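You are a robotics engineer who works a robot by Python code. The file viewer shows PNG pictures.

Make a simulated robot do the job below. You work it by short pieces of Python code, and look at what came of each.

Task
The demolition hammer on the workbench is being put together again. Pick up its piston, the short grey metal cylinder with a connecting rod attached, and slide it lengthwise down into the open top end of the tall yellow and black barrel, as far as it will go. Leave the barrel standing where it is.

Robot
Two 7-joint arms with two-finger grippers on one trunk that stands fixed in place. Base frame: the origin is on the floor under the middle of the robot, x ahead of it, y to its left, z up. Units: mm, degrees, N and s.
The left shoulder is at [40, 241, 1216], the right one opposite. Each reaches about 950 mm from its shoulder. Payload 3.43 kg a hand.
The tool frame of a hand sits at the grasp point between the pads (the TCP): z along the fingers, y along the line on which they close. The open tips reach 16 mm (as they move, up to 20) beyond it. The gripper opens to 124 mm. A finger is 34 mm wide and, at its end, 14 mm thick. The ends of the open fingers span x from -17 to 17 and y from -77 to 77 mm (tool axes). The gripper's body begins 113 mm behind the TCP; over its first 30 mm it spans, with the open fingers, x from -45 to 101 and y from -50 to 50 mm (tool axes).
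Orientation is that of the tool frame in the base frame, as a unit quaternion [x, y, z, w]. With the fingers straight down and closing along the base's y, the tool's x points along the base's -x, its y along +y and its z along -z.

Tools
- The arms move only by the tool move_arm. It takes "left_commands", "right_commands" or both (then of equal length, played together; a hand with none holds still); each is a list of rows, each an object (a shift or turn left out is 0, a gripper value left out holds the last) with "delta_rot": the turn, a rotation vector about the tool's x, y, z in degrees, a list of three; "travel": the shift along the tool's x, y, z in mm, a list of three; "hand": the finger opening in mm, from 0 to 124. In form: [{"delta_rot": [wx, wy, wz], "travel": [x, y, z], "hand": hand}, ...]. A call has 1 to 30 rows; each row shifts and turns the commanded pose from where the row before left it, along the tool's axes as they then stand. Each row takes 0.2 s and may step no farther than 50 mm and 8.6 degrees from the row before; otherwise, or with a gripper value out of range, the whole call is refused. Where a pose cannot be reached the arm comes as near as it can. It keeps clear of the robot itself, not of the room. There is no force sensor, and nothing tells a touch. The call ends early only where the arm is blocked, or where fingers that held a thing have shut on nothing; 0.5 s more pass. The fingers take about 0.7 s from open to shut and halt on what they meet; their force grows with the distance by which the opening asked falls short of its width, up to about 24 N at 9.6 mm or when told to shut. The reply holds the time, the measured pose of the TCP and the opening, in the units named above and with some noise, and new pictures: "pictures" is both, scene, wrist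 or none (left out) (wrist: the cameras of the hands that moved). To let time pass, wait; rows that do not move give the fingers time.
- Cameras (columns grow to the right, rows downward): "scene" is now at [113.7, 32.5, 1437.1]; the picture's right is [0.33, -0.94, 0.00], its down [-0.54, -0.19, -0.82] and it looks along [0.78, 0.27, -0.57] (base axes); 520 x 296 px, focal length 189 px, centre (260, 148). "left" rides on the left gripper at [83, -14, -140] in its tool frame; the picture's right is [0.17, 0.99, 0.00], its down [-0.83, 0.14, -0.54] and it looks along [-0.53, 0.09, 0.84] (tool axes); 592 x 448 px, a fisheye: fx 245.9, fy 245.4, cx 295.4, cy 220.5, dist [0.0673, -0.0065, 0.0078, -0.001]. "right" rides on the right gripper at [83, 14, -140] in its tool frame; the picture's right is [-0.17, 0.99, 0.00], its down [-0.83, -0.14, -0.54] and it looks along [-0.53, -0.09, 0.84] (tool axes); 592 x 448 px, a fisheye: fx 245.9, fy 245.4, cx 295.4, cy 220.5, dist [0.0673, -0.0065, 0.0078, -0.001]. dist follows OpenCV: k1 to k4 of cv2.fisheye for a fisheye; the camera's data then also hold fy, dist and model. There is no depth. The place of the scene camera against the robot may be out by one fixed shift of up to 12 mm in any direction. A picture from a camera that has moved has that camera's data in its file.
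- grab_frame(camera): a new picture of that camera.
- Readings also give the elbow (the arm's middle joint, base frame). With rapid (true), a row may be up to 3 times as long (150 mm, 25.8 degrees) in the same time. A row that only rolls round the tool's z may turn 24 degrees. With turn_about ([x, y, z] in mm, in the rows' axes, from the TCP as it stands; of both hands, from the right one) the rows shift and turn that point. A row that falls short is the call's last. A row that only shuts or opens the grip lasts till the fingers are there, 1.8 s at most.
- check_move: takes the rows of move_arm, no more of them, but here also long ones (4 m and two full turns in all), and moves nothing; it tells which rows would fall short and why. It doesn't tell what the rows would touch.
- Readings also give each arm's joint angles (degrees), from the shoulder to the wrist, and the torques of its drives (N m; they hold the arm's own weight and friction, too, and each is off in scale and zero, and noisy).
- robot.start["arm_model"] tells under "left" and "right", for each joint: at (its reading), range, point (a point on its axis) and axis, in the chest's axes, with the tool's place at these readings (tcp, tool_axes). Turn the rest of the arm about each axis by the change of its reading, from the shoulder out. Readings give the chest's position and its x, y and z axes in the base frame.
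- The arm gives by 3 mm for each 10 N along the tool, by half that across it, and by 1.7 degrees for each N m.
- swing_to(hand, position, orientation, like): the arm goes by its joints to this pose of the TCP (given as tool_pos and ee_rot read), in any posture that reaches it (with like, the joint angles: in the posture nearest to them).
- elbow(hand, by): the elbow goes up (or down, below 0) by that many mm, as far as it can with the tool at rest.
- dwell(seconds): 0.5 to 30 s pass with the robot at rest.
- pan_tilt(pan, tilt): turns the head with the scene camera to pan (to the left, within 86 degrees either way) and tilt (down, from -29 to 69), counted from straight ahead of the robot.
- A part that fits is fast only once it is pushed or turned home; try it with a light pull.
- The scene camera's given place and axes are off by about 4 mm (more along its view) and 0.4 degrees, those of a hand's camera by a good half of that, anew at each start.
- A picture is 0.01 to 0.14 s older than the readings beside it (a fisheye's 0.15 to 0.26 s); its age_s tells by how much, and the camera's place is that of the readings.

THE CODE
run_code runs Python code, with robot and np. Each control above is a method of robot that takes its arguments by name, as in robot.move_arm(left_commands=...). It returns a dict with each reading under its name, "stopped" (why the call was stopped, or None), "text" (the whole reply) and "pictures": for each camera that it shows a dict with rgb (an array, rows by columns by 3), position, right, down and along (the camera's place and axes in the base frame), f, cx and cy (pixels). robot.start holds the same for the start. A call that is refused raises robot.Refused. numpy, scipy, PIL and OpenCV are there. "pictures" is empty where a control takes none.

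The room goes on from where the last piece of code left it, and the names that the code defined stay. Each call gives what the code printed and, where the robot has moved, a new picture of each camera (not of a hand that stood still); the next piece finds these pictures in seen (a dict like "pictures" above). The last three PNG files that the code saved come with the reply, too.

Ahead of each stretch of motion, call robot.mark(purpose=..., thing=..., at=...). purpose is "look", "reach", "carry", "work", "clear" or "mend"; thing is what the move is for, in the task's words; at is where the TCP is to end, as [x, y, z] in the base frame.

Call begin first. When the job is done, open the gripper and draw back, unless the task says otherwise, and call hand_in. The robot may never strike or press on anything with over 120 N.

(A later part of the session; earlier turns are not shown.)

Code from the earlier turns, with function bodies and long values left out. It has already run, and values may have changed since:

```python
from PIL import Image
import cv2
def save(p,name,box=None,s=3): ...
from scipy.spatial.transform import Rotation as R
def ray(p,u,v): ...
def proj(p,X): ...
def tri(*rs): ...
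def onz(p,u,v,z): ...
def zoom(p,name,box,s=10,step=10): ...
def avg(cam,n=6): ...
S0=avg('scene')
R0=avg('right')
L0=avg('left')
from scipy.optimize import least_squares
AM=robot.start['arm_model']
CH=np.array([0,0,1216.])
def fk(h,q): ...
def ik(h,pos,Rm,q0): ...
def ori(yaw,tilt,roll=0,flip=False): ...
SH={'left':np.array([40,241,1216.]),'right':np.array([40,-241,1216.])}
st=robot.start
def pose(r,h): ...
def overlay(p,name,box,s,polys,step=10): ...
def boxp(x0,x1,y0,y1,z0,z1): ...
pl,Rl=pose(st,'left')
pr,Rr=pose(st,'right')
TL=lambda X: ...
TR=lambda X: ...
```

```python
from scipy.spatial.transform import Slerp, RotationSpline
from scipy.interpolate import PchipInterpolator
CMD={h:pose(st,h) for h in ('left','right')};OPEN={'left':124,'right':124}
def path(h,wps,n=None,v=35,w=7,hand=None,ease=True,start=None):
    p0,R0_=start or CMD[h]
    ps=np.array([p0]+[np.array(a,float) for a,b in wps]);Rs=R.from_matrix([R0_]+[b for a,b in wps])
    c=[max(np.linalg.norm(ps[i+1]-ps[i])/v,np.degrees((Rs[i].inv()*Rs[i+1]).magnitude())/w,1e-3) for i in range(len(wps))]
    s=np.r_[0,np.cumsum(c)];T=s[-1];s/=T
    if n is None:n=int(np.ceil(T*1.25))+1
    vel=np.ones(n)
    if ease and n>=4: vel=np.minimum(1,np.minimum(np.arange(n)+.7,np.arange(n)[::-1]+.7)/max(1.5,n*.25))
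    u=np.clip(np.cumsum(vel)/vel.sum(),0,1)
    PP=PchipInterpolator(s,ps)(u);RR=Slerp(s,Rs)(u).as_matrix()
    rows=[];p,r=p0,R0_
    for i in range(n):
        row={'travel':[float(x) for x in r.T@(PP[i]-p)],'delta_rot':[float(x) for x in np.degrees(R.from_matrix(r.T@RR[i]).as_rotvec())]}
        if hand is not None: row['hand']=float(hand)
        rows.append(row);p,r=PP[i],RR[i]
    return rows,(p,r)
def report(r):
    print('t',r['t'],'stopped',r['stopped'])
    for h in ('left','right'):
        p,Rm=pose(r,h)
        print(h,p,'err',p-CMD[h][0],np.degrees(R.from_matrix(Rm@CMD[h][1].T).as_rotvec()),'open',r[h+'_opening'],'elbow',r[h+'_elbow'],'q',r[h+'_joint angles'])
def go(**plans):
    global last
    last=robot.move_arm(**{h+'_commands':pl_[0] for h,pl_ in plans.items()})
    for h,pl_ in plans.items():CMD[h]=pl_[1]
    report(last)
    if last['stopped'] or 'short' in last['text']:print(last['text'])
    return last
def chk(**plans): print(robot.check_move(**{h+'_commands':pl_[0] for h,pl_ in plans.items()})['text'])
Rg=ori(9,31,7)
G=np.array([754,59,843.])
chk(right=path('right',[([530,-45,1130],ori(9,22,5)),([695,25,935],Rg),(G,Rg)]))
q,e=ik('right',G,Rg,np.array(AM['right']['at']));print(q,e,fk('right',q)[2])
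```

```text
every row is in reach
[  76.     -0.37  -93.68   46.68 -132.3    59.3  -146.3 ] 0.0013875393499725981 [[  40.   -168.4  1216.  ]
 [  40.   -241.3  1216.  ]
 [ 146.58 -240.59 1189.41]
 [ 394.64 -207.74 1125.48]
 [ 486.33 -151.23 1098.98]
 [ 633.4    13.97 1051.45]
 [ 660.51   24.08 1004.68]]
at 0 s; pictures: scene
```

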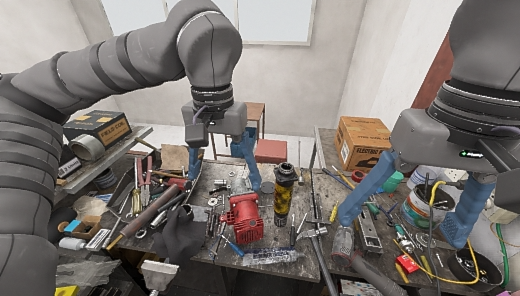

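```python
robot.mark(purpose='reach',thing='piston',at=[754,59,843])
go(right=path('right',[([545,-45,1115],ori(9,22,5))],hand=56))
R1=avg('right',4);S1=avg('scene',4)
u,v=proj(R1,[534,100,1082])[0].astype(int);print(u,v)
zoom(R1,'a.png',(u-60,v-60,u+60,v+50),8)
u,v=proj(R1,[785,63,830])[0].astype(int);print(u,v)
zoom(R1,'b.png',(u-70,v-50,u+50,v+70),8)
```

```text
t 2.5 stopped None
left [ 362.9  203.1 1160.5] err [ 0.  -0.1  0. ] [0. 0. 0.] open 124.1 elbow [274.2, 511.0, 1308.1] q [110.8, 51.9, -78.5, 125.5, -110.5, 131.4, -142.2]
right [ 544.7  -43.7 1113.8] err [-0.3  1.3 -1.2] [-0.41  0.18 -0.14] open 55.9 elbow [363.4, -393.1, 1299.3] q [103.9, 29.4, -86.7, 107.0, -125.7, 101.5, -140.7]
453 159
324 175
at 3 s; pictures: scene, right, a.png, b.png
```

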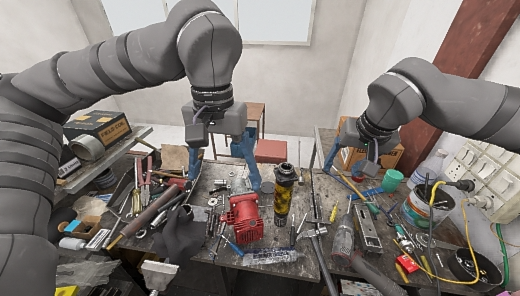

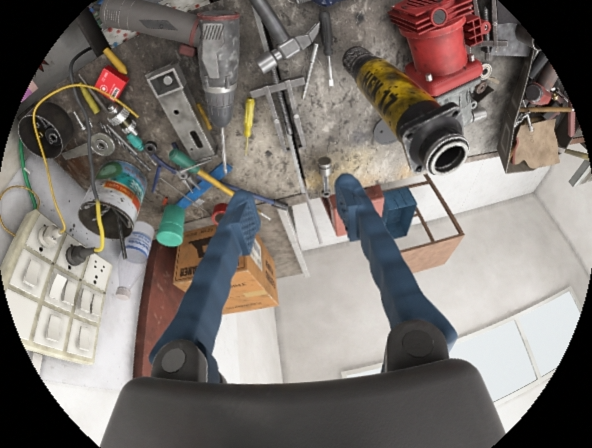

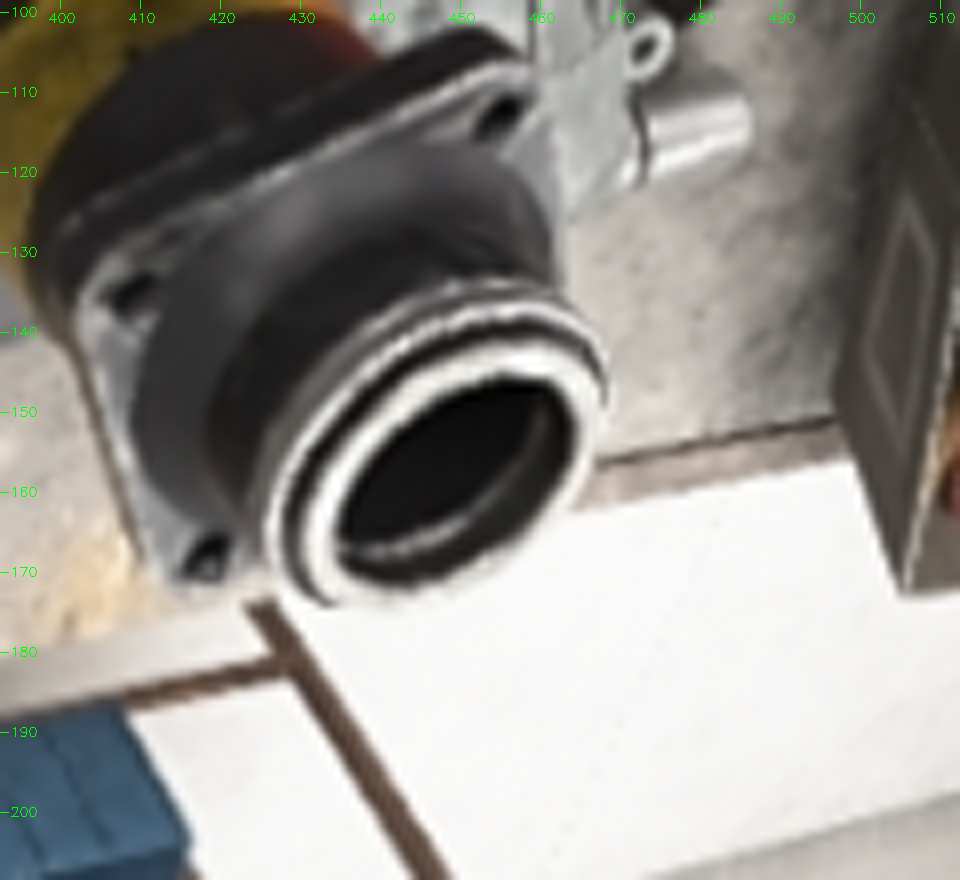

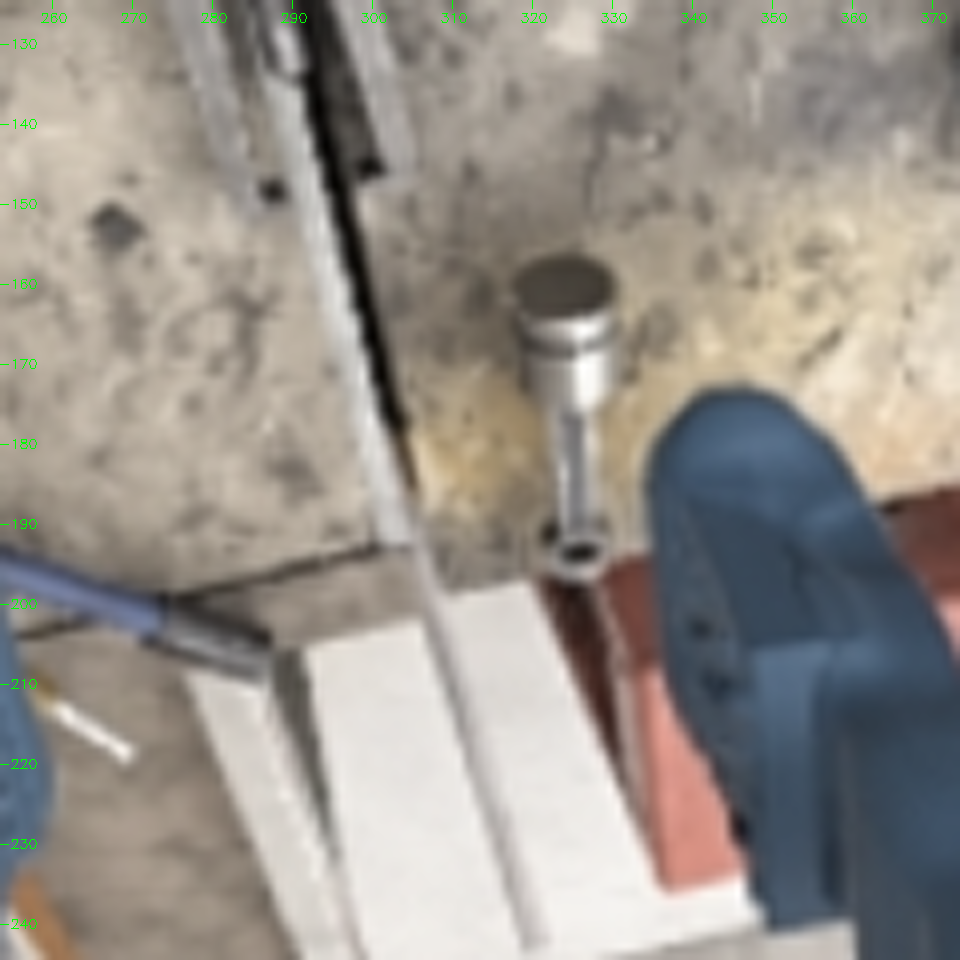

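```python
def circ(c,r,ax=(0,0,1),n=60):
    ax=np.array(ax,float);ax/=np.linalg.norm(ax);a=np.cross(ax,[.3,.5,.81]);a/=np.linalg.norm(a);b=np.cross(ax,a)
    t=np.linspace(0,2*np.pi,n);return np.array(c)+r*(np.outer(np.cos(t),a)+np.outer(np.sin(t),b))
print('mouth',tri(ray(R1,449.3,158.5),ray(S0,285.6,166.0)))
print('hole near',tri(ray(R1,455,113),ray(S0,280,179),ray(L0,199.5,240)))
print('hole right',tri(ray(R1,409,135),ray(S0,295.5,176.7)))
print('hole far',onz(R1,418.5,167.5,1052))
print('face',tri(ray(R1,324,160.7),ray(R0,353.8,268),ray(S0,300.6,183)))
print('eye',tri(ray(R1,326,193.5),ray(R0,354.5,291.5),ray(S0,301.3,168.5)))
print('spot',tri(ray(R1,299.7,145.3),ray(R0,337,257.5),ray(S0,317,194)))
pr,Rr=pose(last,'right')
def tool_onx(p,u,v,x,pr,Rr):
    o,d=ray(p,u,v);o=Rr.T@(o-pr);d=Rr.T@d;return o+d*(x-o[0])/d[0]
for uv in ((172,358),(417,346),(347.5,205.5),(349.5,241),(345,173)):
    print(uv,tool_onx(R1,*uv,17,pr,Rr))
p0,Q0=pose(st,'right')
for uv in ((391,202),(391,237),(398,169)):
    print(uv,tool_onx(R0,*uv,17,p0,Q0))
overlay(R1,'a.png',(195,160,405,280),6,[TR(boxp(-17,17,28,42,-20,20)),TR(boxp(-17,17,-42,-28,-20,20))])
L1=avg('left',4)
u,v=proj(L1,pr)[0].astype(int);print(u,v)
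overlay(L1,'b.png',(max(0,u-70),v-60,u+70,v+80),7,[TR(boxp(-17,17,28,42,-20,20)),TR(boxp(-17,17,-42,-28,-20,20))])
overlay(S1,'c.png',(310,110,400,200),10,[TR(boxp(-17,17,28,42,-20,20)),TR(boxp(-17,17,-42,-28,-20,20))])
```

```text
mouth (array([ 537.91,  100.33, 1078.73]), [2.2, 2.2])
hole near (array([ 505.96,  109.46, 1051.15]), [0.7, 4.0, 3.4])
hole right (array([ 529.6 ,   66.84, 1054.5 ]), [1.8, 1.8])
hole far [ 569.65   93.32 1052.  ]
face (array([743.27,  58.99, 828.68]), [0.4, 1.8, 1.9])
eye (array([843.08,  71.77, 831.06]), [0.2, 0.2, 0.1])
spot (array([641.32,  -7.13, 896.83]), [6.6, 4.1, 4.2])
(172, 358) [  17.    -36.78 -106.39]
(417, 346) [  17.     37.84 -108.44]
(347.5, 205.5) [ 17.    31.7  -27.31]
(349.5, 241) [ 17.    27.13 -57.02]
(345, 173) [17.   38.33 16.45]
(391, 202) [ 17.    53.92 -29.67]
(391, 237) [ 17.    44.42 -58.15]
(398, 169) [17.   73.51 11.99]
80 262
at 3 s; pictures: a.png, b.png, c.png
```

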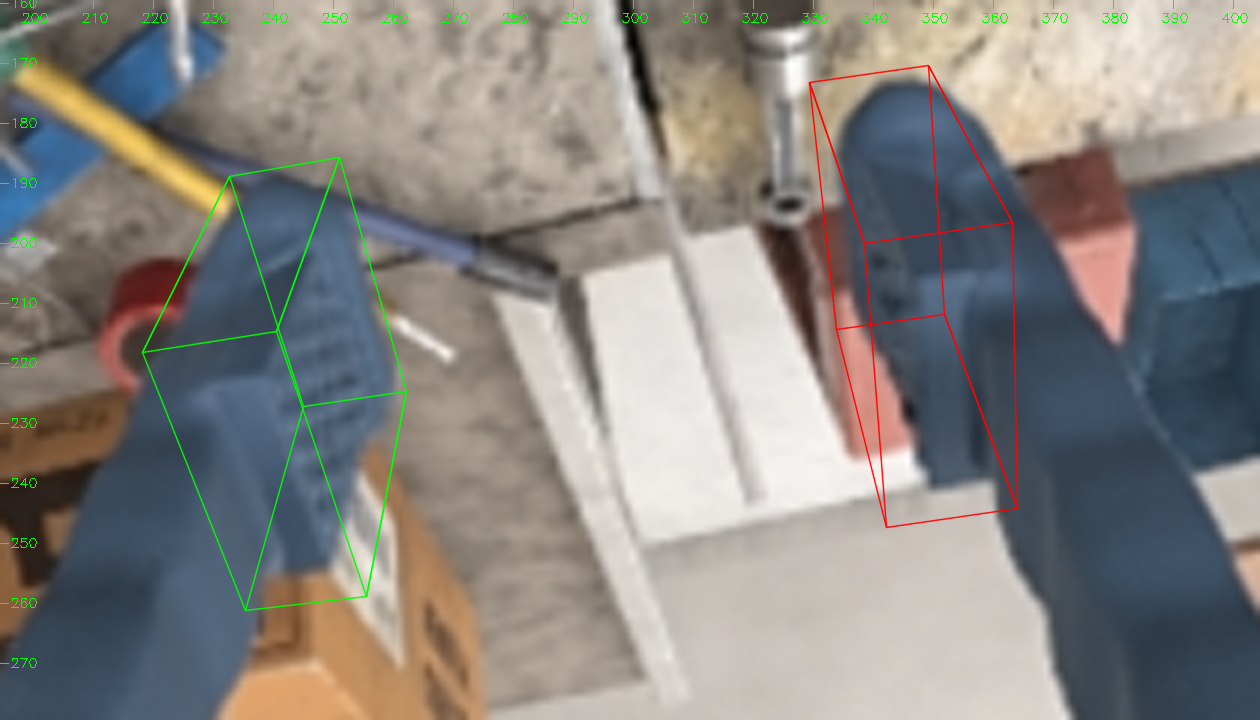

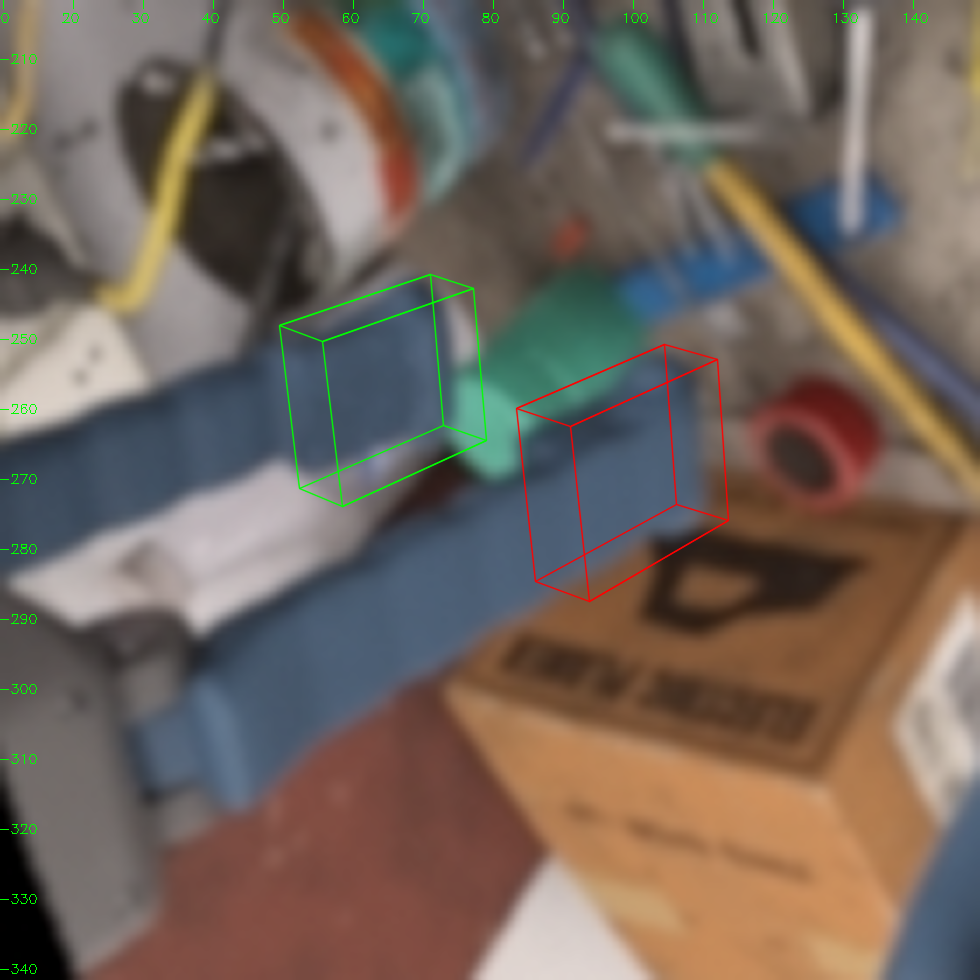

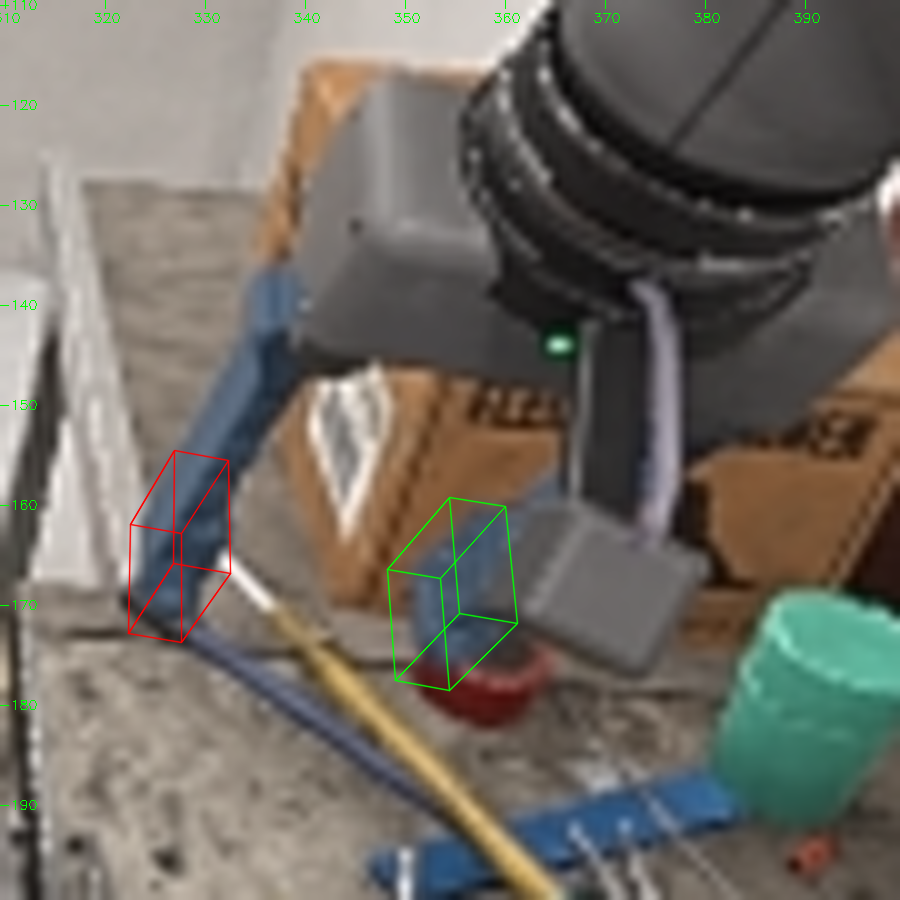

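```python
B=np.array([537.5,100.5,1079.])
def dbar(X):
    X=np.atleast_2d(X);r=np.hypot(X[:,0]-B[0],X[:,1]-B[1]);z=X[:,2]
    def cyl(rad,z0,z1): return np.hypot(np.maximum(r-rad,0),np.maximum(0,np.maximum(z0-z,z-z1)))
    return np.minimum(cyl(31,815,1079),cyl(42,1040,1054))
def clear(h,plan,q0,start=None):
    p,r=start or CMD[h];q=np.array(q0,float);sg=1 if h=='right' else -1
    for row in plan[0]:
        p=p+r@row['travel'];r=r@R.from_rotvec(row['delta_rot'],degrees=True).as_matrix()
        q,e=ik(h,p,r,q);pts=fk(h,q)[2]
        fa=np.linspace(pts[3],pts[5],20)
        print(p.round(),'e %.1f'%e,'forearm %.0f'%(dbar(fa).min()-50),'cam %.0f'%dbar(boxp(62,103,0,sg*29,-168,-130)@r.T+p).min(),'body %.0f'%dbar(boxp(-45,30,-52,52,-170,-110)@r.T+p).min(),'fing %.0f'%dbar(boxp(-17,17,-45,45,-60,20)@r.T+p).min(),q.round())
    return q
Rg=ori(8,31,6)
G=np.array([756,59.3,842.])
PG=G+np.array([-32,-12,62])
pl_=path('right',[([660,5,1010],ori(8,29,6)),(PG,Rg),(G,Rg)])
clear('right',pl_,last['right_joint angles'])
```

```text
[ 550.  -43. 1112.] e 0.0 forearm 255 cam 192 body 160 fing 68 [ 103.   29.  -87.  107. -126.  101. -141.]
[ 561.  -39. 1104.] e 0.0 forearm 244 cam 179 body 148 fing 60 [ 102.   29.  -87.  105. -127.   99. -141.]
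[ 579.  -32. 1091.] e 0.0 forearm 226 cam 158 body 129 fing 52 [ 101.   27.  -88.  103. -129.   97. -140.]
[ 602.  -23. 1071.] e 0.0 forearm 201 cam 131 body 104 fing 51 [  98.   25.  -89.   99. -131.   94. -140.]
[ 623.  -13. 1051.] e 0.0 forearm 176 cam 105 body 80 fing 58 [  96.   23.  -89.   95. -133.   91. -140.]
[ 643.   -4. 1030.] e 0.0 forearm 150 cam 81 body 59 fing 55 [  93.   21.  -90.   91. -135.   88. -139.]
[ 662.    6. 1008.] e 0.0 forearm 125 cam 60 body 46 fing 55 [  91.   19.  -90.   88. -137.   85. -138.]
[679.  17. 984.] e 0.0 forearm 100 cam 42 body 38 fing 63 [  88.   16.  -91.   83. -138.   82. -139.]
[694.  28. 959.] e 0.0 forearm 76 cam 35 body 38 fing 79 [  86.   13.  -91.   77. -139.   79. -139.]
[708.  38. 933.] e 0.0 forearm 54 cam 28 body 30 fing 93 [  83.   10.  -91.   72. -140.   75. -140.]
[723.  47. 906.] e 0.0 forearm 39 cam 29 body 33 fing 105 [  81.    7.  -91.   65. -140.   72. -141.]
[737.  53. 880.] e 0.0 forearm 32 cam 27 body 51 fing 119 [  78.    4.  -91.   58. -140.   68. -143.]
[747.  57. 860.] e 0.0 forearm 30 cam 29 body 64 fing 128 [  76.    1.  -90.   52. -139.   65. -145.]
[753.  59. 847.] e 0.0 forearm 32 cam 31 body 69 fing 135 [  75.   -1.  -90.   47. -138.   63. -147.]
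[756.  59. 842.] e 0.0 forearm 33 cam 32 body 72 fing 137 [  74.   -2.  -90.   45. -137.   62. -148.]
at 3 s; pictures: none, as the robot has not moved
```

```python
robot.mark(purpose='reach',thing='piston',at=[756,59,842])
go(right=path('right',[([660,0,1010],ori(8,29,6)),([717,38,920],Rg)],v=32))
R2=avg('right',4);S2=avg('scene',4);L2=avg('left',4)
u,v=proj(R2,[785,63,830])[0].astype(int);print(u,v)
zoom(R2,'a.png',(u-60,v-60,u+50,v+50),9)
zoom(S2,'b.png',(250,110,400,240),7)
save(L2,'c.png',(0,120,330,400),3)
```

```text
t 5.4 stopped None
left [ 362.9  203.2 1160.5] err [0. 0. 0.] [0. 0. 0.] open 124.1 elbow [274.2, 511.0, 1308.1] q [110.8, 51.9, -78.5, 125.5, -110.5, 131.4, -142.2]
right [716.7  38.6 919.4] err [-0.3  0.6 -0.6] [-0.02  0.07  0.1 ] open 55.9 elbow [401.3, -271.5, 1162.7] q [82.3, 9.6, -92.0, 69.1, -139.5, 72.8, -139.7]
301 171
at 5 s; pictures: scene, right, a.png, b.png, c.png
```

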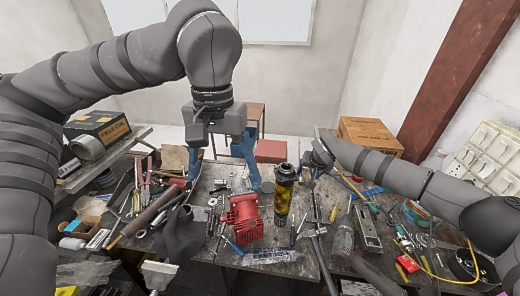

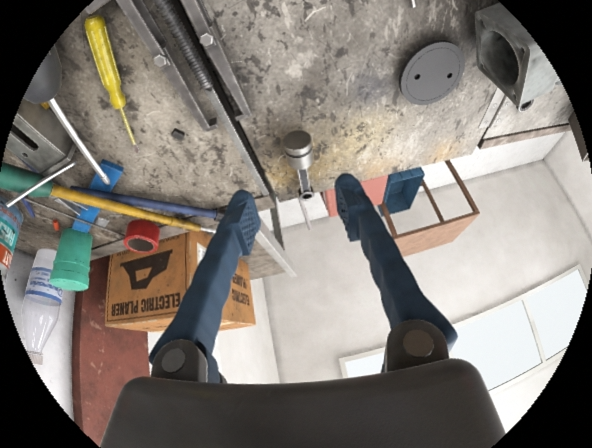

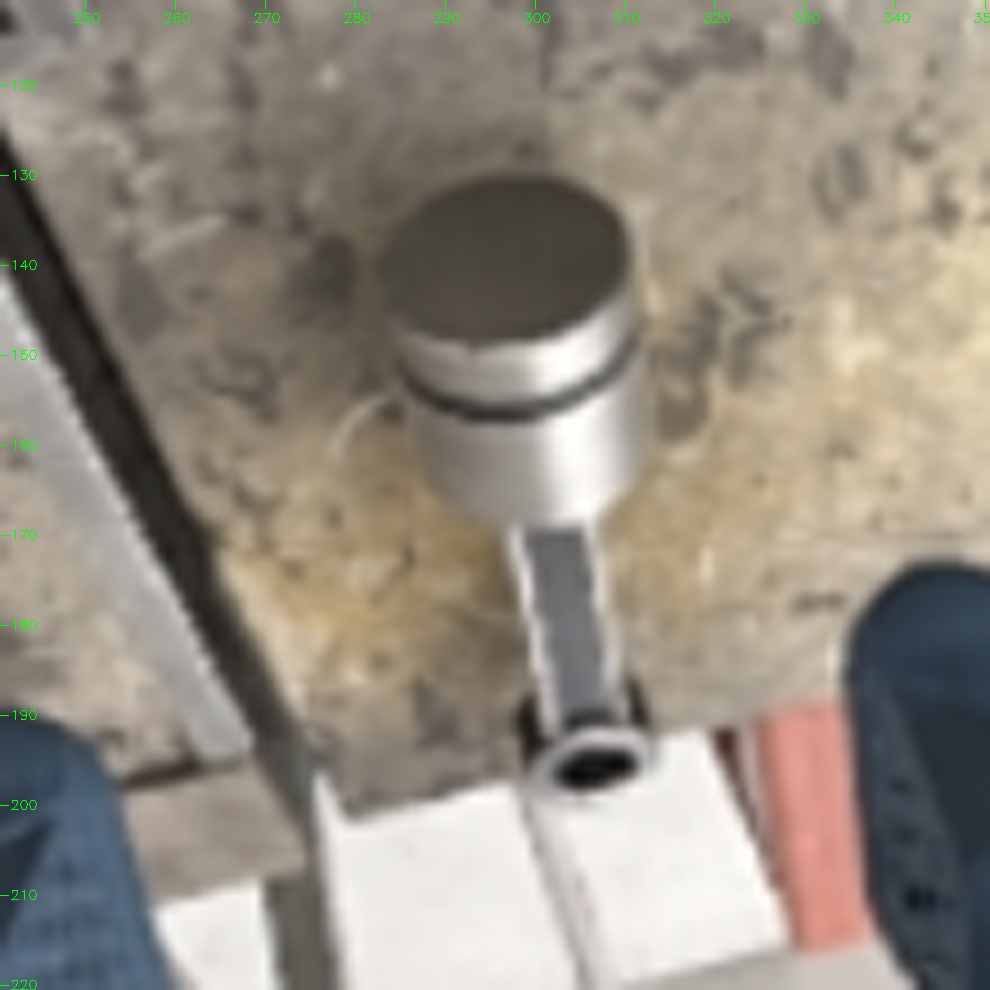

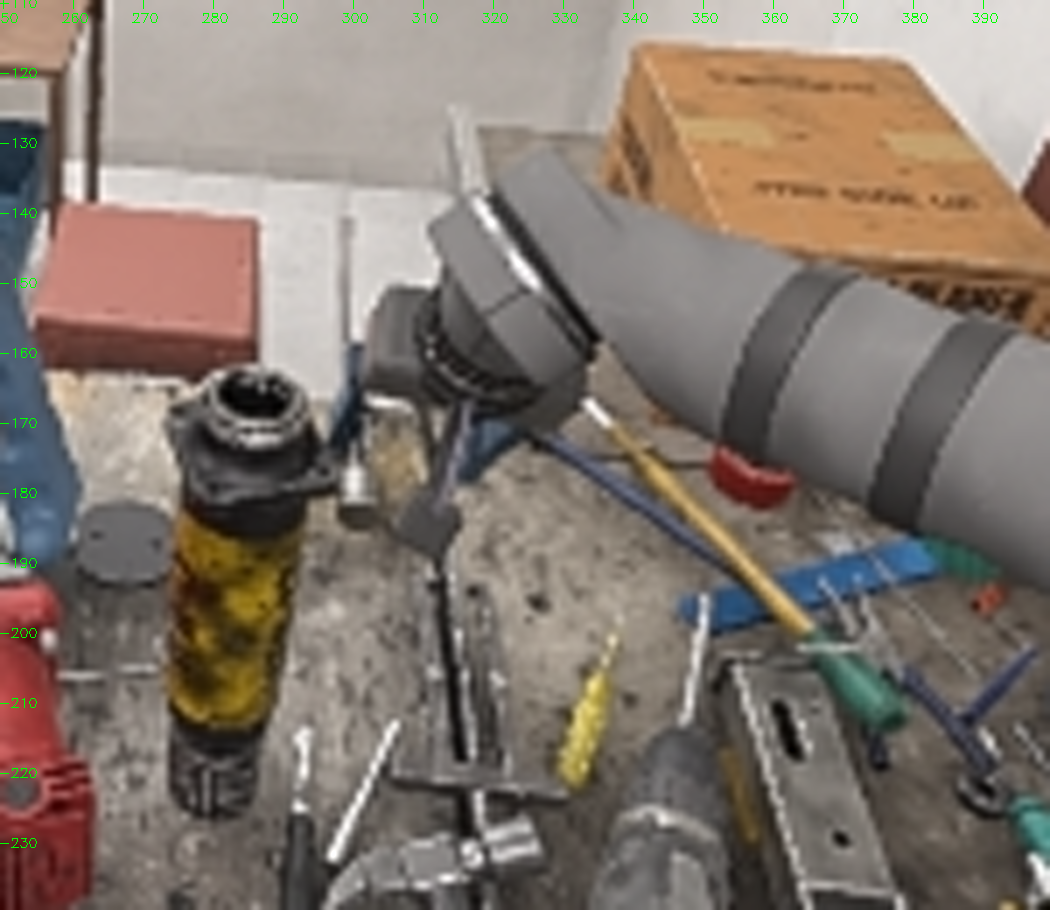

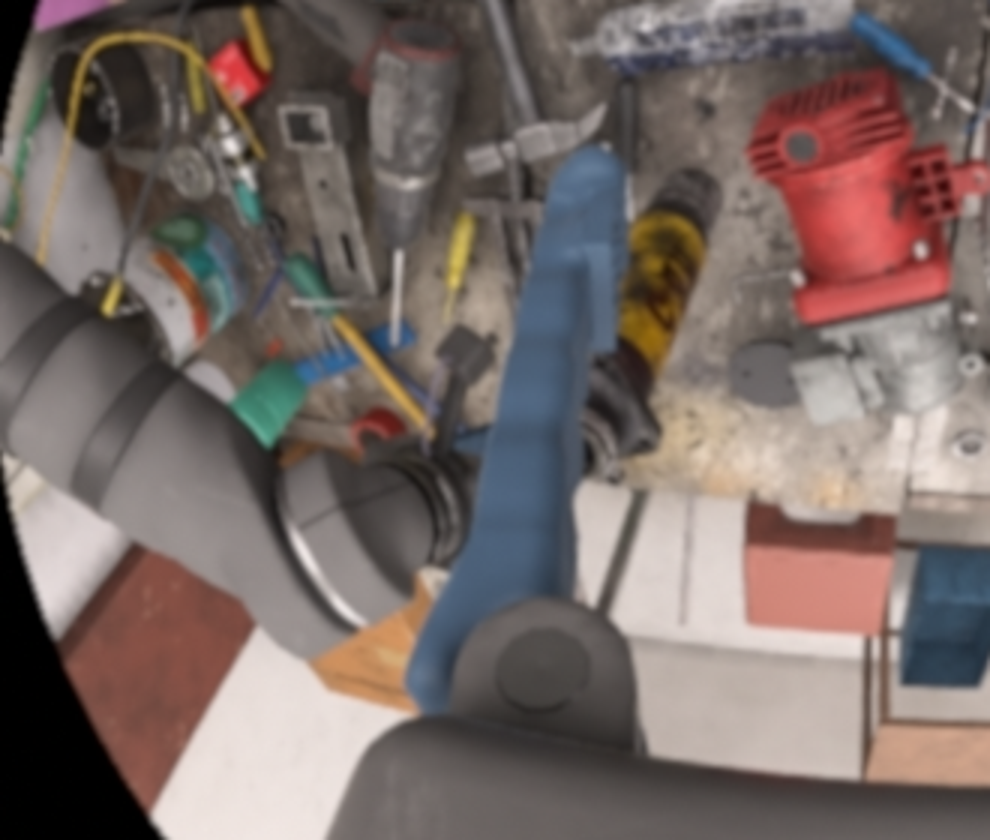

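```python
F,e=tri(ray(R2,296.8,139.5),ray(R1,324,160.7),ray(R0,353.8,268));print('face',F,e)
E,e=tri(ray(R2,306.7,195.3),ray(R1,326,193.5),ray(R0,354.5,291.5));print('eye top',E,e)
print('spot',tri(ray(R2,178,133),ray(R1,268,153)))
print('sd tip',tri(ray(R2,135,144),ray(R1,247,151),ray(R0,299,262)))
def pmodel(F,a,n,r=13.5,hl=30,L=98,re=9,he=7):
    a=a/np.linalg.norm(a);n=n-a*(a@n);n=n/np.linalg.norm(n)
    return [circ(F,r,a),circ(F+a*hl,r,a),circ(F+a*L+n*he,re,n),circ(F+a*L-n*he,re,n),circ(F+a*10,r,a)]
Ec=E-[0,0,7];a=Ec-F;L=np.linalg.norm(a);a/=L;print(L,a,np.degrees(np.arctan2(a[1],a[0])))
M=pmodel(F,a,np.array([0,0,1.]),L=L)
overlay(R2,'a.png',(260,120,340,210),12,M)
overlay(R1,'b.png',(305,150,345,205),16,M)
print('saw blade',onz(R2,250,152,816),onz(R2,272,192,816))
```

```text
face [754.21  62.34 814.12] [1.8, 1.1, 0.7]
eye top [863.82  77.14 812.5 ] [1.4, 0.7, 0.9]
spot (array([727.85, -54.51, 803.01]), [1.7, 1.7])
sd tip (array([718.66, -97.4 , 811.02]), [1.0, 4.8, 4.5])
110.94206007841719 [ 0.99  0.13 -0.08] 7.689023157635009
saw blade [757.87  12.08 816.  ] [835.89  28.39 816.  ]
at 5 s; pictures: a.png, b.png
```

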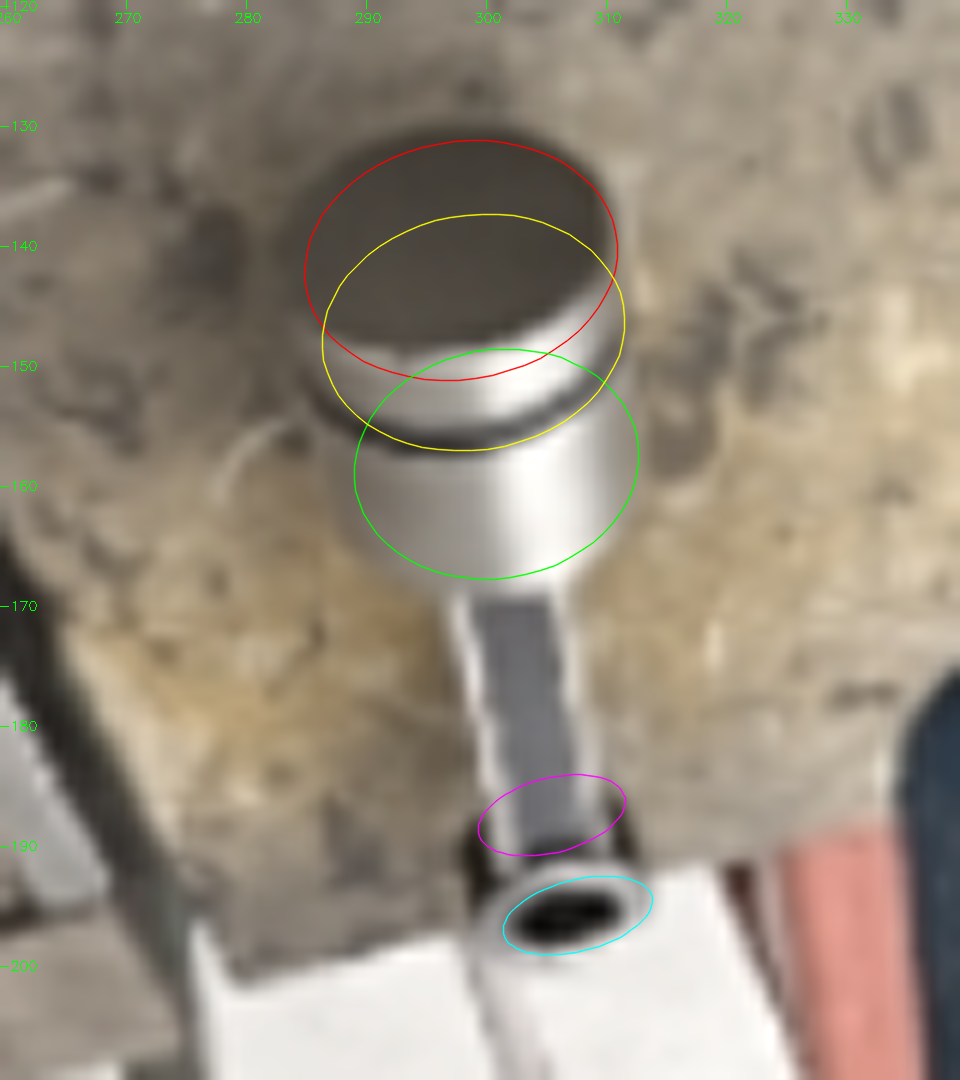

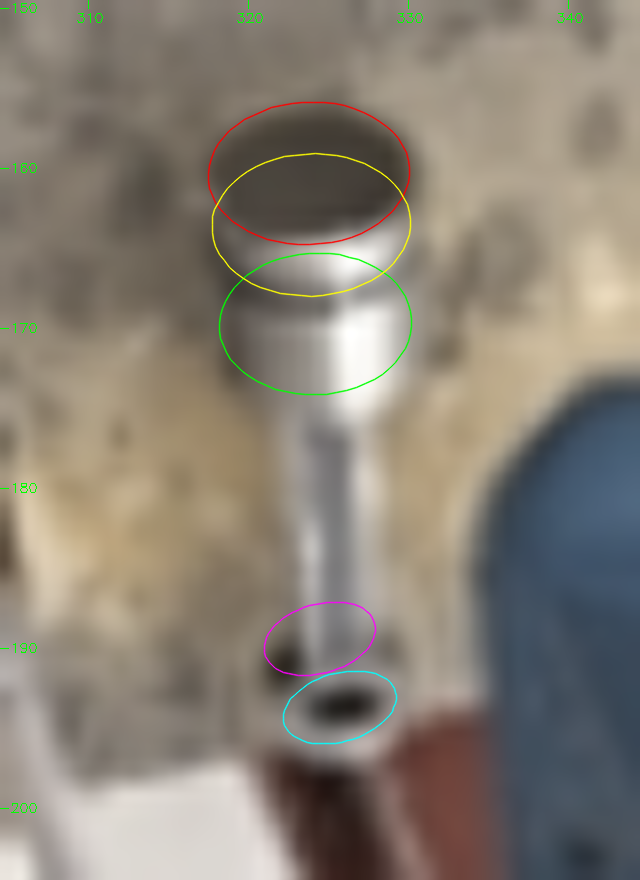

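```python
def rect(p,z,x0=420,x1=860,y0=-160,y1=400,res=1.):
    xs=np.arange(x1,x0,-res);ys=np.arange(y1,y0,-res)
    X,Y=np.meshgrid(xs,ys,indexing='ij')
    uv=proj(p,np.stack([X.ravel(),Y.ravel(),np.full(X.size,z)],1)).reshape(X.shape+(2,)).astype(np.float32)
    return cv2.remap(p['rgb'],uv[...,0],uv[...,1],cv2.INTER_CUBIC)
ims=[rect(p,808) for p in (R0,R1,R2,L0,S0)]
Image.fromarray(np.vstack([np.hstack(ims[:3]),np.hstack(ims[3:]+[ims[2]//2+ims[1]//2])])).save('a.png')
```

```text
at 5 s; pictures: a.png
```

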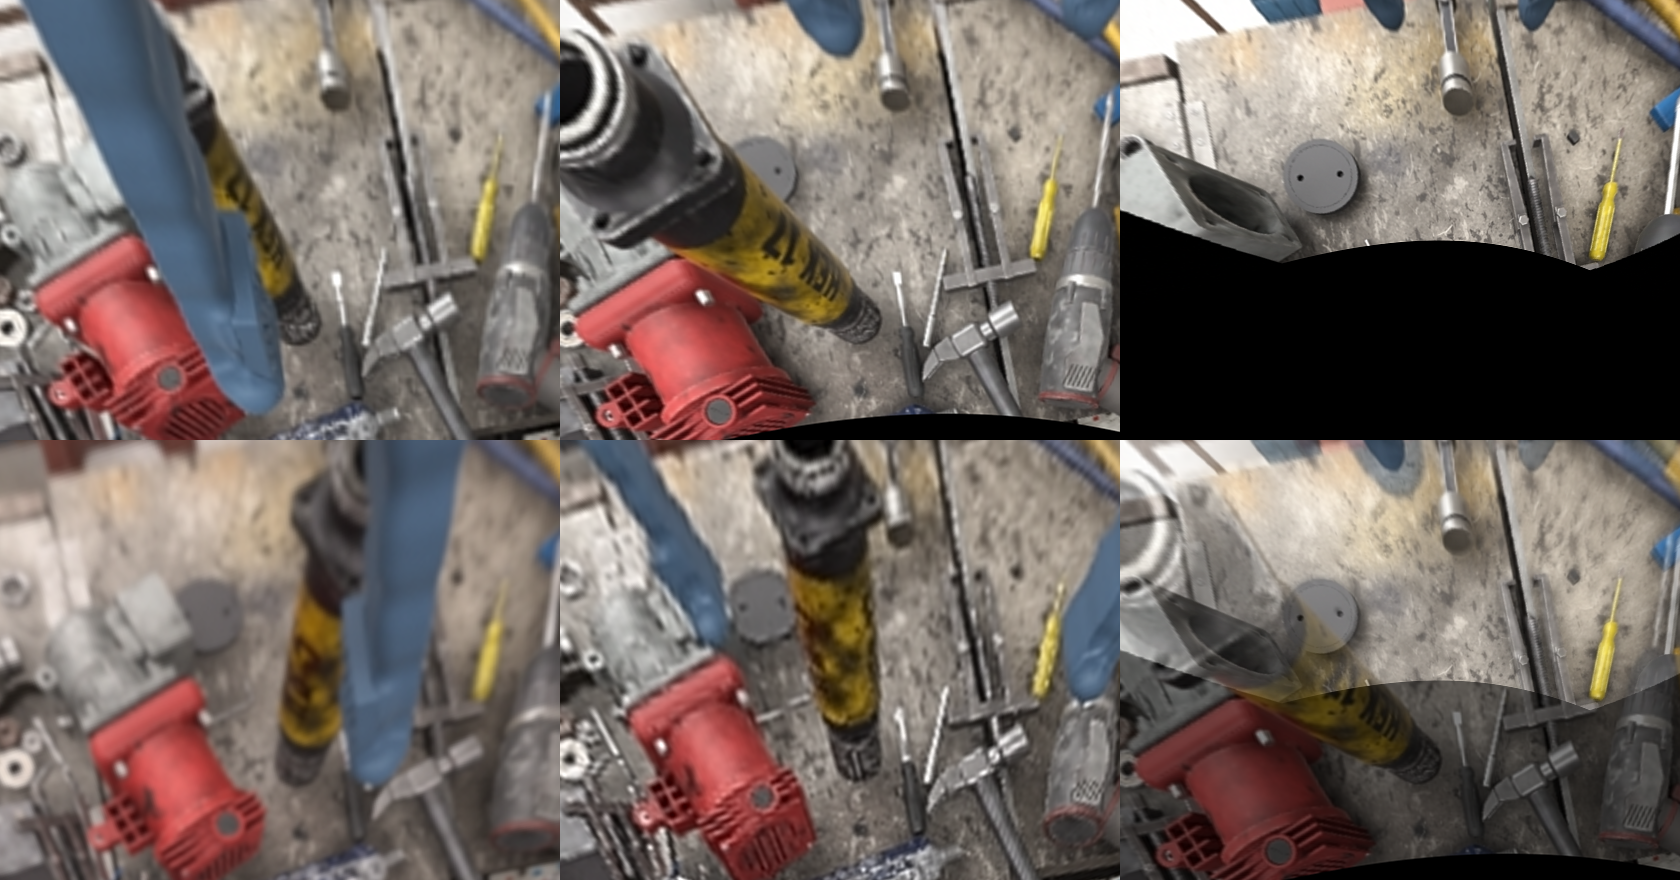

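```python
from scipy.ndimage import gaussian_filter
def gray(im,s):
    g=im.astype(np.float32).mean(2);return (gaussian_filter(g,s)-gaussian_filter(g,9)).astype(np.float32)
views={'R0':(R0,'right',1),'R1':(R1,'right',1.5),'R2':(R2,'right',2),'L0':(L0,'left',.8),'S0':(S0,'scene',1)}
Z0=805
RG={k:gray(rect(v[0],Z0,380,880,-200,400),v[2]) for k,v in views.items()}
def match(a,b,hw=16,sr=12,step=14,th=.8):
    out=[];A,Bm=RG[a],RG[b]
    for i in range(hw+sr,A.shape[0]-hw-sr,step):
        for j in range(hw+sr,A.shape[1]-hw-sr,step):
            x,y=880-i,400-j
            ok=(625<x<725 and 25<y<140) or (740<x<810 and 100<y<290) or (665<x<770 and -75<y<-40) or (585<x<630 and 25<y<95) or (455<x<500 and 75<y<140)
            if not ok: continue
            t=A[i-hw:i+hw+1,j-hw:j+hw+1]
            c=cv2.matchTemplate(Bm[i-hw-sr:i+hw+sr+1,j-hw-sr:j+hw+sr+1],t,cv2.TM_CCOEFF_NORMED)
            ii,jj=np.unravel_index(c.argmax(),c.shape)
            if c.max()<th or min(ii,jj)==0 or max(ii,jj)==2*sr: continue
            di=.5*(c[ii-1,jj]-c[ii+1,jj])/(c[ii-1,jj]-2*c[ii,jj]+c[ii+1,jj]);dj=.5*(c[ii,jj-1]-c[ii,jj+1])/(c[ii,jj-1]-2*c[ii,jj]+c[ii,jj+1])
            dx,dy=-(ii+di-sr),-(jj+dj-sr)
            out.append((a,b,proj(views[a][0],[x,y,Z0])[0],proj(views[b][0],[x+dx,y+dy,Z0])[0],(x,y,dx,dy)))
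    return out
MM=[]
for a_,b_ in (('R2','R1'),('R2','R0'),('R1','R0'),('R2','L0'),('R2','S0'),('R1','S0'),('R1','L0'),('R0','L0'),('S0','L0')):
    m=match(a_,b_,th=.75);MM+=m
    if m: print(a_,b_,len(m),np.median([k[4] for k in m],0),np.std([k[4][2:] for k in m],0))
def corr(p,c):
    A=np.array([p['right'],p['down'],p['along']]).T
    q=dict(p);q['position']=p['position']+A@c[3:];A2=A@R.from_rotvec(c[:3],degrees=True).as_matrix()
    q['right'],q['down'],q['along']=A2.T;return q
cams=['right','left','scene'];sig=np.array([.2]*3+[1.5,1.5,2.5]+[.2]*3+[1.5,1.5,2.5]+[.35]*3+[6,6,7])
def res(x):
    V={k:corr(v[0],x[1+6*cams.index(v[1]):7+6*cams.index(v[1])]) for k,v in views.items()}
    r=[(onz(V[a],*ua,x[0])-onz(V[b],*ub,x[0]))[:2]/1.0 for a,b,ua,ub,_ in MM]
    return np.r_[np.ravel(r),x[1:]/sig]
s=least_squares(res,np.r_[805,np.zeros(18)],loss='soft_l1')
print(s.x[0],s.x[1:].reshape(3,6),np.median(abs(s.fun)),np.sqrt(np.linalg.inv(s.jac.T@s.jac)[0,0]))
CC={c:s.x[1+6*i:7+6*i] for i,c in enumerate(cams)}
cr=lambda p:corr(p,CC['right']);cl=lambda p:corr(p,CC['left']);cs=lambda p:corr(p,CC['scene'])
print('face',tri(ray(cr(R2),296.8,139.5),ray(cr(R1),324,160.7),ray(cr(R0),353.8,268),ray(cs(S0),300.6,183)),onz(cr(R2),296.8,139.5,s.x[0]+14))
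print('eye',tri(ray(cr(R2),306.7,195.3),ray(cr(R1),326,193.5),ray(cr(R0),354.5,291.5)))
print('mouth',tri(ray(cr(R1),449.3,158.5),ray(cs(S0),285.6,166.0)))
```

```text
R2 R1 97 [712.   106.     3.44   2.41] [1.1  1.74]
R2 R0 69 [712.    92.     2.13   2.07] [1.04 1.58]
R1 R0 97 [684.    78.    -0.67   0.13] [0.51 0.34]
R2 L0 69 [768.   176.     1.     0.13] [1.2  2.39]
R2 S0 33 [712.    36.     5.84  -1.3 ] [2.13 2.36]
R1 S0 66 [677.    64.     2.99  -2.06] [1.78 0.93]
R1 L0 59 [754.   148.    -2.97  -3.44] [0.61 1.32]
R0 L0 28 [740.    99.    -2.62  -3.89] [1.07 1.52]
S0 L0 25 [698.    92.    -5.56  -0.57] [1.83 0.83]
797.0822944792449 [[ 0.64 -0.35 -0.17 -3.37 -1.88 -5.94]
 [ 0.07  0.01 -0.31  0.92 -8.79 -1.48]
 [-0.79  0.24 -0.61 -7.71  1.27 -7.7 ]] 0.23782003293928256 1.7600231373564366
face (array([747.38,  57.12, 808.62]), [0.1, 0.1, 0.5, 0.7]) [744.94  56.66 811.08]
eye (array([847.61,  69.38, 813.71]), [0.2, 0.3, 0.3])
mouth (array([ 535.28,  102.68, 1070.33]), [0.6, 0.6])
at 5 s; pictures: none, as the robot has not moved
```

```python
names=list(views)
def build(x):
    V={}
    for i,(k,v) in enumerate(views.items()):
        ci=cams.index(v[1]);q=corr(v[0],x[1+6*ci:7+6*ci]+x[22+6*i:28+6*i])
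        q['f']=q['f']*(1+x[19+ci]);q['fy']=q.get('fy',v[0]['f'])*(1+x[19+ci]);V[k]=q
    return V
for sf,sr_,sp,sm in ((1e-5,.03,.2,1),(.005,.03,.2,1),(1e-5,.15,1,1),(.005,.15,1,1),(.005,.1,.5,2.5)):
    sg=np.r_[sig,[sf]*3,np.tile([sr_]*3+[sp]*3,5)]
    def res2(x):
        V=build(x);r=[(onz(V[a],*ua,x[0])-onz(V[b],*ub,x[0]))[:2]/sm for a,b,ua,ub,_ in MM[::3]]
        return np.r_[np.ravel(r),x[1:]/sg]
    s2=least_squares(res2,np.r_[800,np.zeros(51)],x_scale=np.r_[1,sg],max_nfev=6)
    V=build(s2.x)
    print(sf,sr_,sp,'z %.1f +- %.1f'%(s2.x[0],np.sqrt(np.linalg.inv(s2.jac.T@s2.jac)[0,0])),'cost %.0f'%s2.cost,s2.x[1:7],s2.x[19:22]*100,onz(V['R2'],296.8,139.5,s2.x[0]+14))
```

```text
1e-05 0.03 0.2 z 798.6 +- 1.5 cost 46 [ 0.32 -0.17  0.03 -0.32  0.05  0.07] [-0.  0. -0.] [751.74  60.76 812.58]
0.005 0.03 0.2 z 798.2 +- 1.6 cost 46 [ 0.31 -0.19  0.02 -0.41  0.12  0.78] [-0.15  0.13 -0.29] [752.32  60.64 812.22]
1e-05 0.15 1 z 799.4 +- 2.3 cost 37 [ 0.14 -0.14  0.08  0.15  0.11  0.71] [ 0.  0. -0.] [753.1   61.15 813.43]
0.005 0.15 1 z 799.4 +- 2.4 cost 36 [ 0.14 -0.13  0.08  0.15  0.05  0.73] [ 0.17  0.28 -0.18] [753.18  61.2  813.39]
0.005 0.1 0.5 z 799.2 +- 2.2 cost 10 [ 0.18 -0.14  0.06 -0.31  0.09  0.81] [ 0.11  0.18 -0.07] [752.94  60.76 813.19]
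at 5 s; pictures: none, as the robot has not moved
```

```python
CC={c:s2.x[1+6*i:7+6*i] for i,c in enumerate(cams)};print(CC)
print('mouth',tri(ray(V['R1'],449.3,158.5),ray(V['S0'],285.6,166.0)))
Rg=ori(7.5,33,4)
G=np.array([766,62,825.])
pl_=path('right',[(G+[-10,-3,32],Rg),(G,Rg)],v=22,hand=48)
clear('right',pl_,last['right_joint angles']);chk(right=pl_)
print((boxp(-16,16,-36,36,0,19)@Rg.T+G)[:,2].min(),(boxp(-16,16,-26,26,0,19)@Rg.T+G)[:,2].min())
```

```text
{'right': array([ 0.18, -0.14,  0.06, -0.31,  0.09,  0.81]), 'left': array([-0.02,  0.18, -0.09,  0.21,  0.03,  0.13]), 'scene': array([-0.32, -0.05, -0.32, -3.19,  1.04,  0.81])}
mouth (array([ 541.28,  104.  , 1071.77]), [0.8, 0.8])
[721.  40. 916.] e 0.0 forearm 46 cam 34 body 34 fing 104 [  82.    9.  -92.   68. -140.   72. -140.]
[730.  46. 904.] e 0.0 forearm 40 cam 30 body 38 fing 112 [  81.    7.  -92.   64. -140.   71. -141.]
[739.  51. 890.] e 0.0 forearm 34 cam 27 body 47 fing 120 [  79.    4.  -92.   59. -140.   69. -141.]
[747.  55. 876.] e 0.0 forearm 27 cam 25 body 59 fing 127 [  78.    2.  -92.   55. -140.   66. -142.]
[754.  58. 861.] e 0.0 forearm 23 cam 26 body 65 fing 134 [  77.   -0.  -92.   50. -140.   64. -143.]
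[760.  61. 845.] e 0.0 forearm 24 cam 28 body 70 fing 140 [  75.   -2.  -92.   45. -140.   62. -144.]
[765.  62. 831.] e 0.0 forearm 25 cam 31 body 74 fing 144 [  74.   -4.  -91.   40. -139.   60. -146.]
[766.  62. 825.] e 0.0 forearm 25 cam 32 body 76 fing 146 [  73.   -5.  -91.   38. -139.   59. -147.]
every row is in reach
797.8998452347508 798.5974099721922
at 5 s; pictures: scene
```

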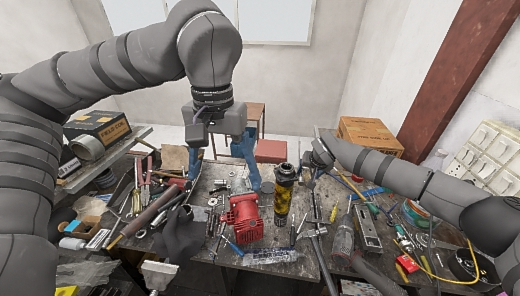

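```python
G=np.array([766,62,826.])
robot.mark(purpose='reach',thing='piston',at=list(G))
go(right=path('right',[(G+[-10,-3,32],Rg),(G,Rg)],v=22,hand=48))
R3=avg('right',4);S3=avg('scene',4)
zoom(R3,'a.png',(230,160,370,290),7)
zoom(S3,'b.png',(250,110,400,240),7)
print('face',proj(cr(R3),[752.5,61,813.3]))
```

```text
t 7.4 stopped None
left [ 362.8  203.1 1160.5] err [-0.1 -0.1  0. ] [0. 0. 0.] open 124.1 elbow [274.2, 511.0, 1308.1] q [110.8, 51.9, -78.5, 125.5, -110.5, 131.4, -142.2]
right [765.2  63.3 825.5] err [-0.8  1.3 -0.5] [-0.07  0.11  0.25] open 48.0 elbow [384.3, -178.9, 1106.0] q [72.8, -5.2, -90.3, 38.7, -139.2, 59.0, -147.3]
face [[288.6  189.09]]
at 7 s; pictures: scene, right, a.png, b.png
```

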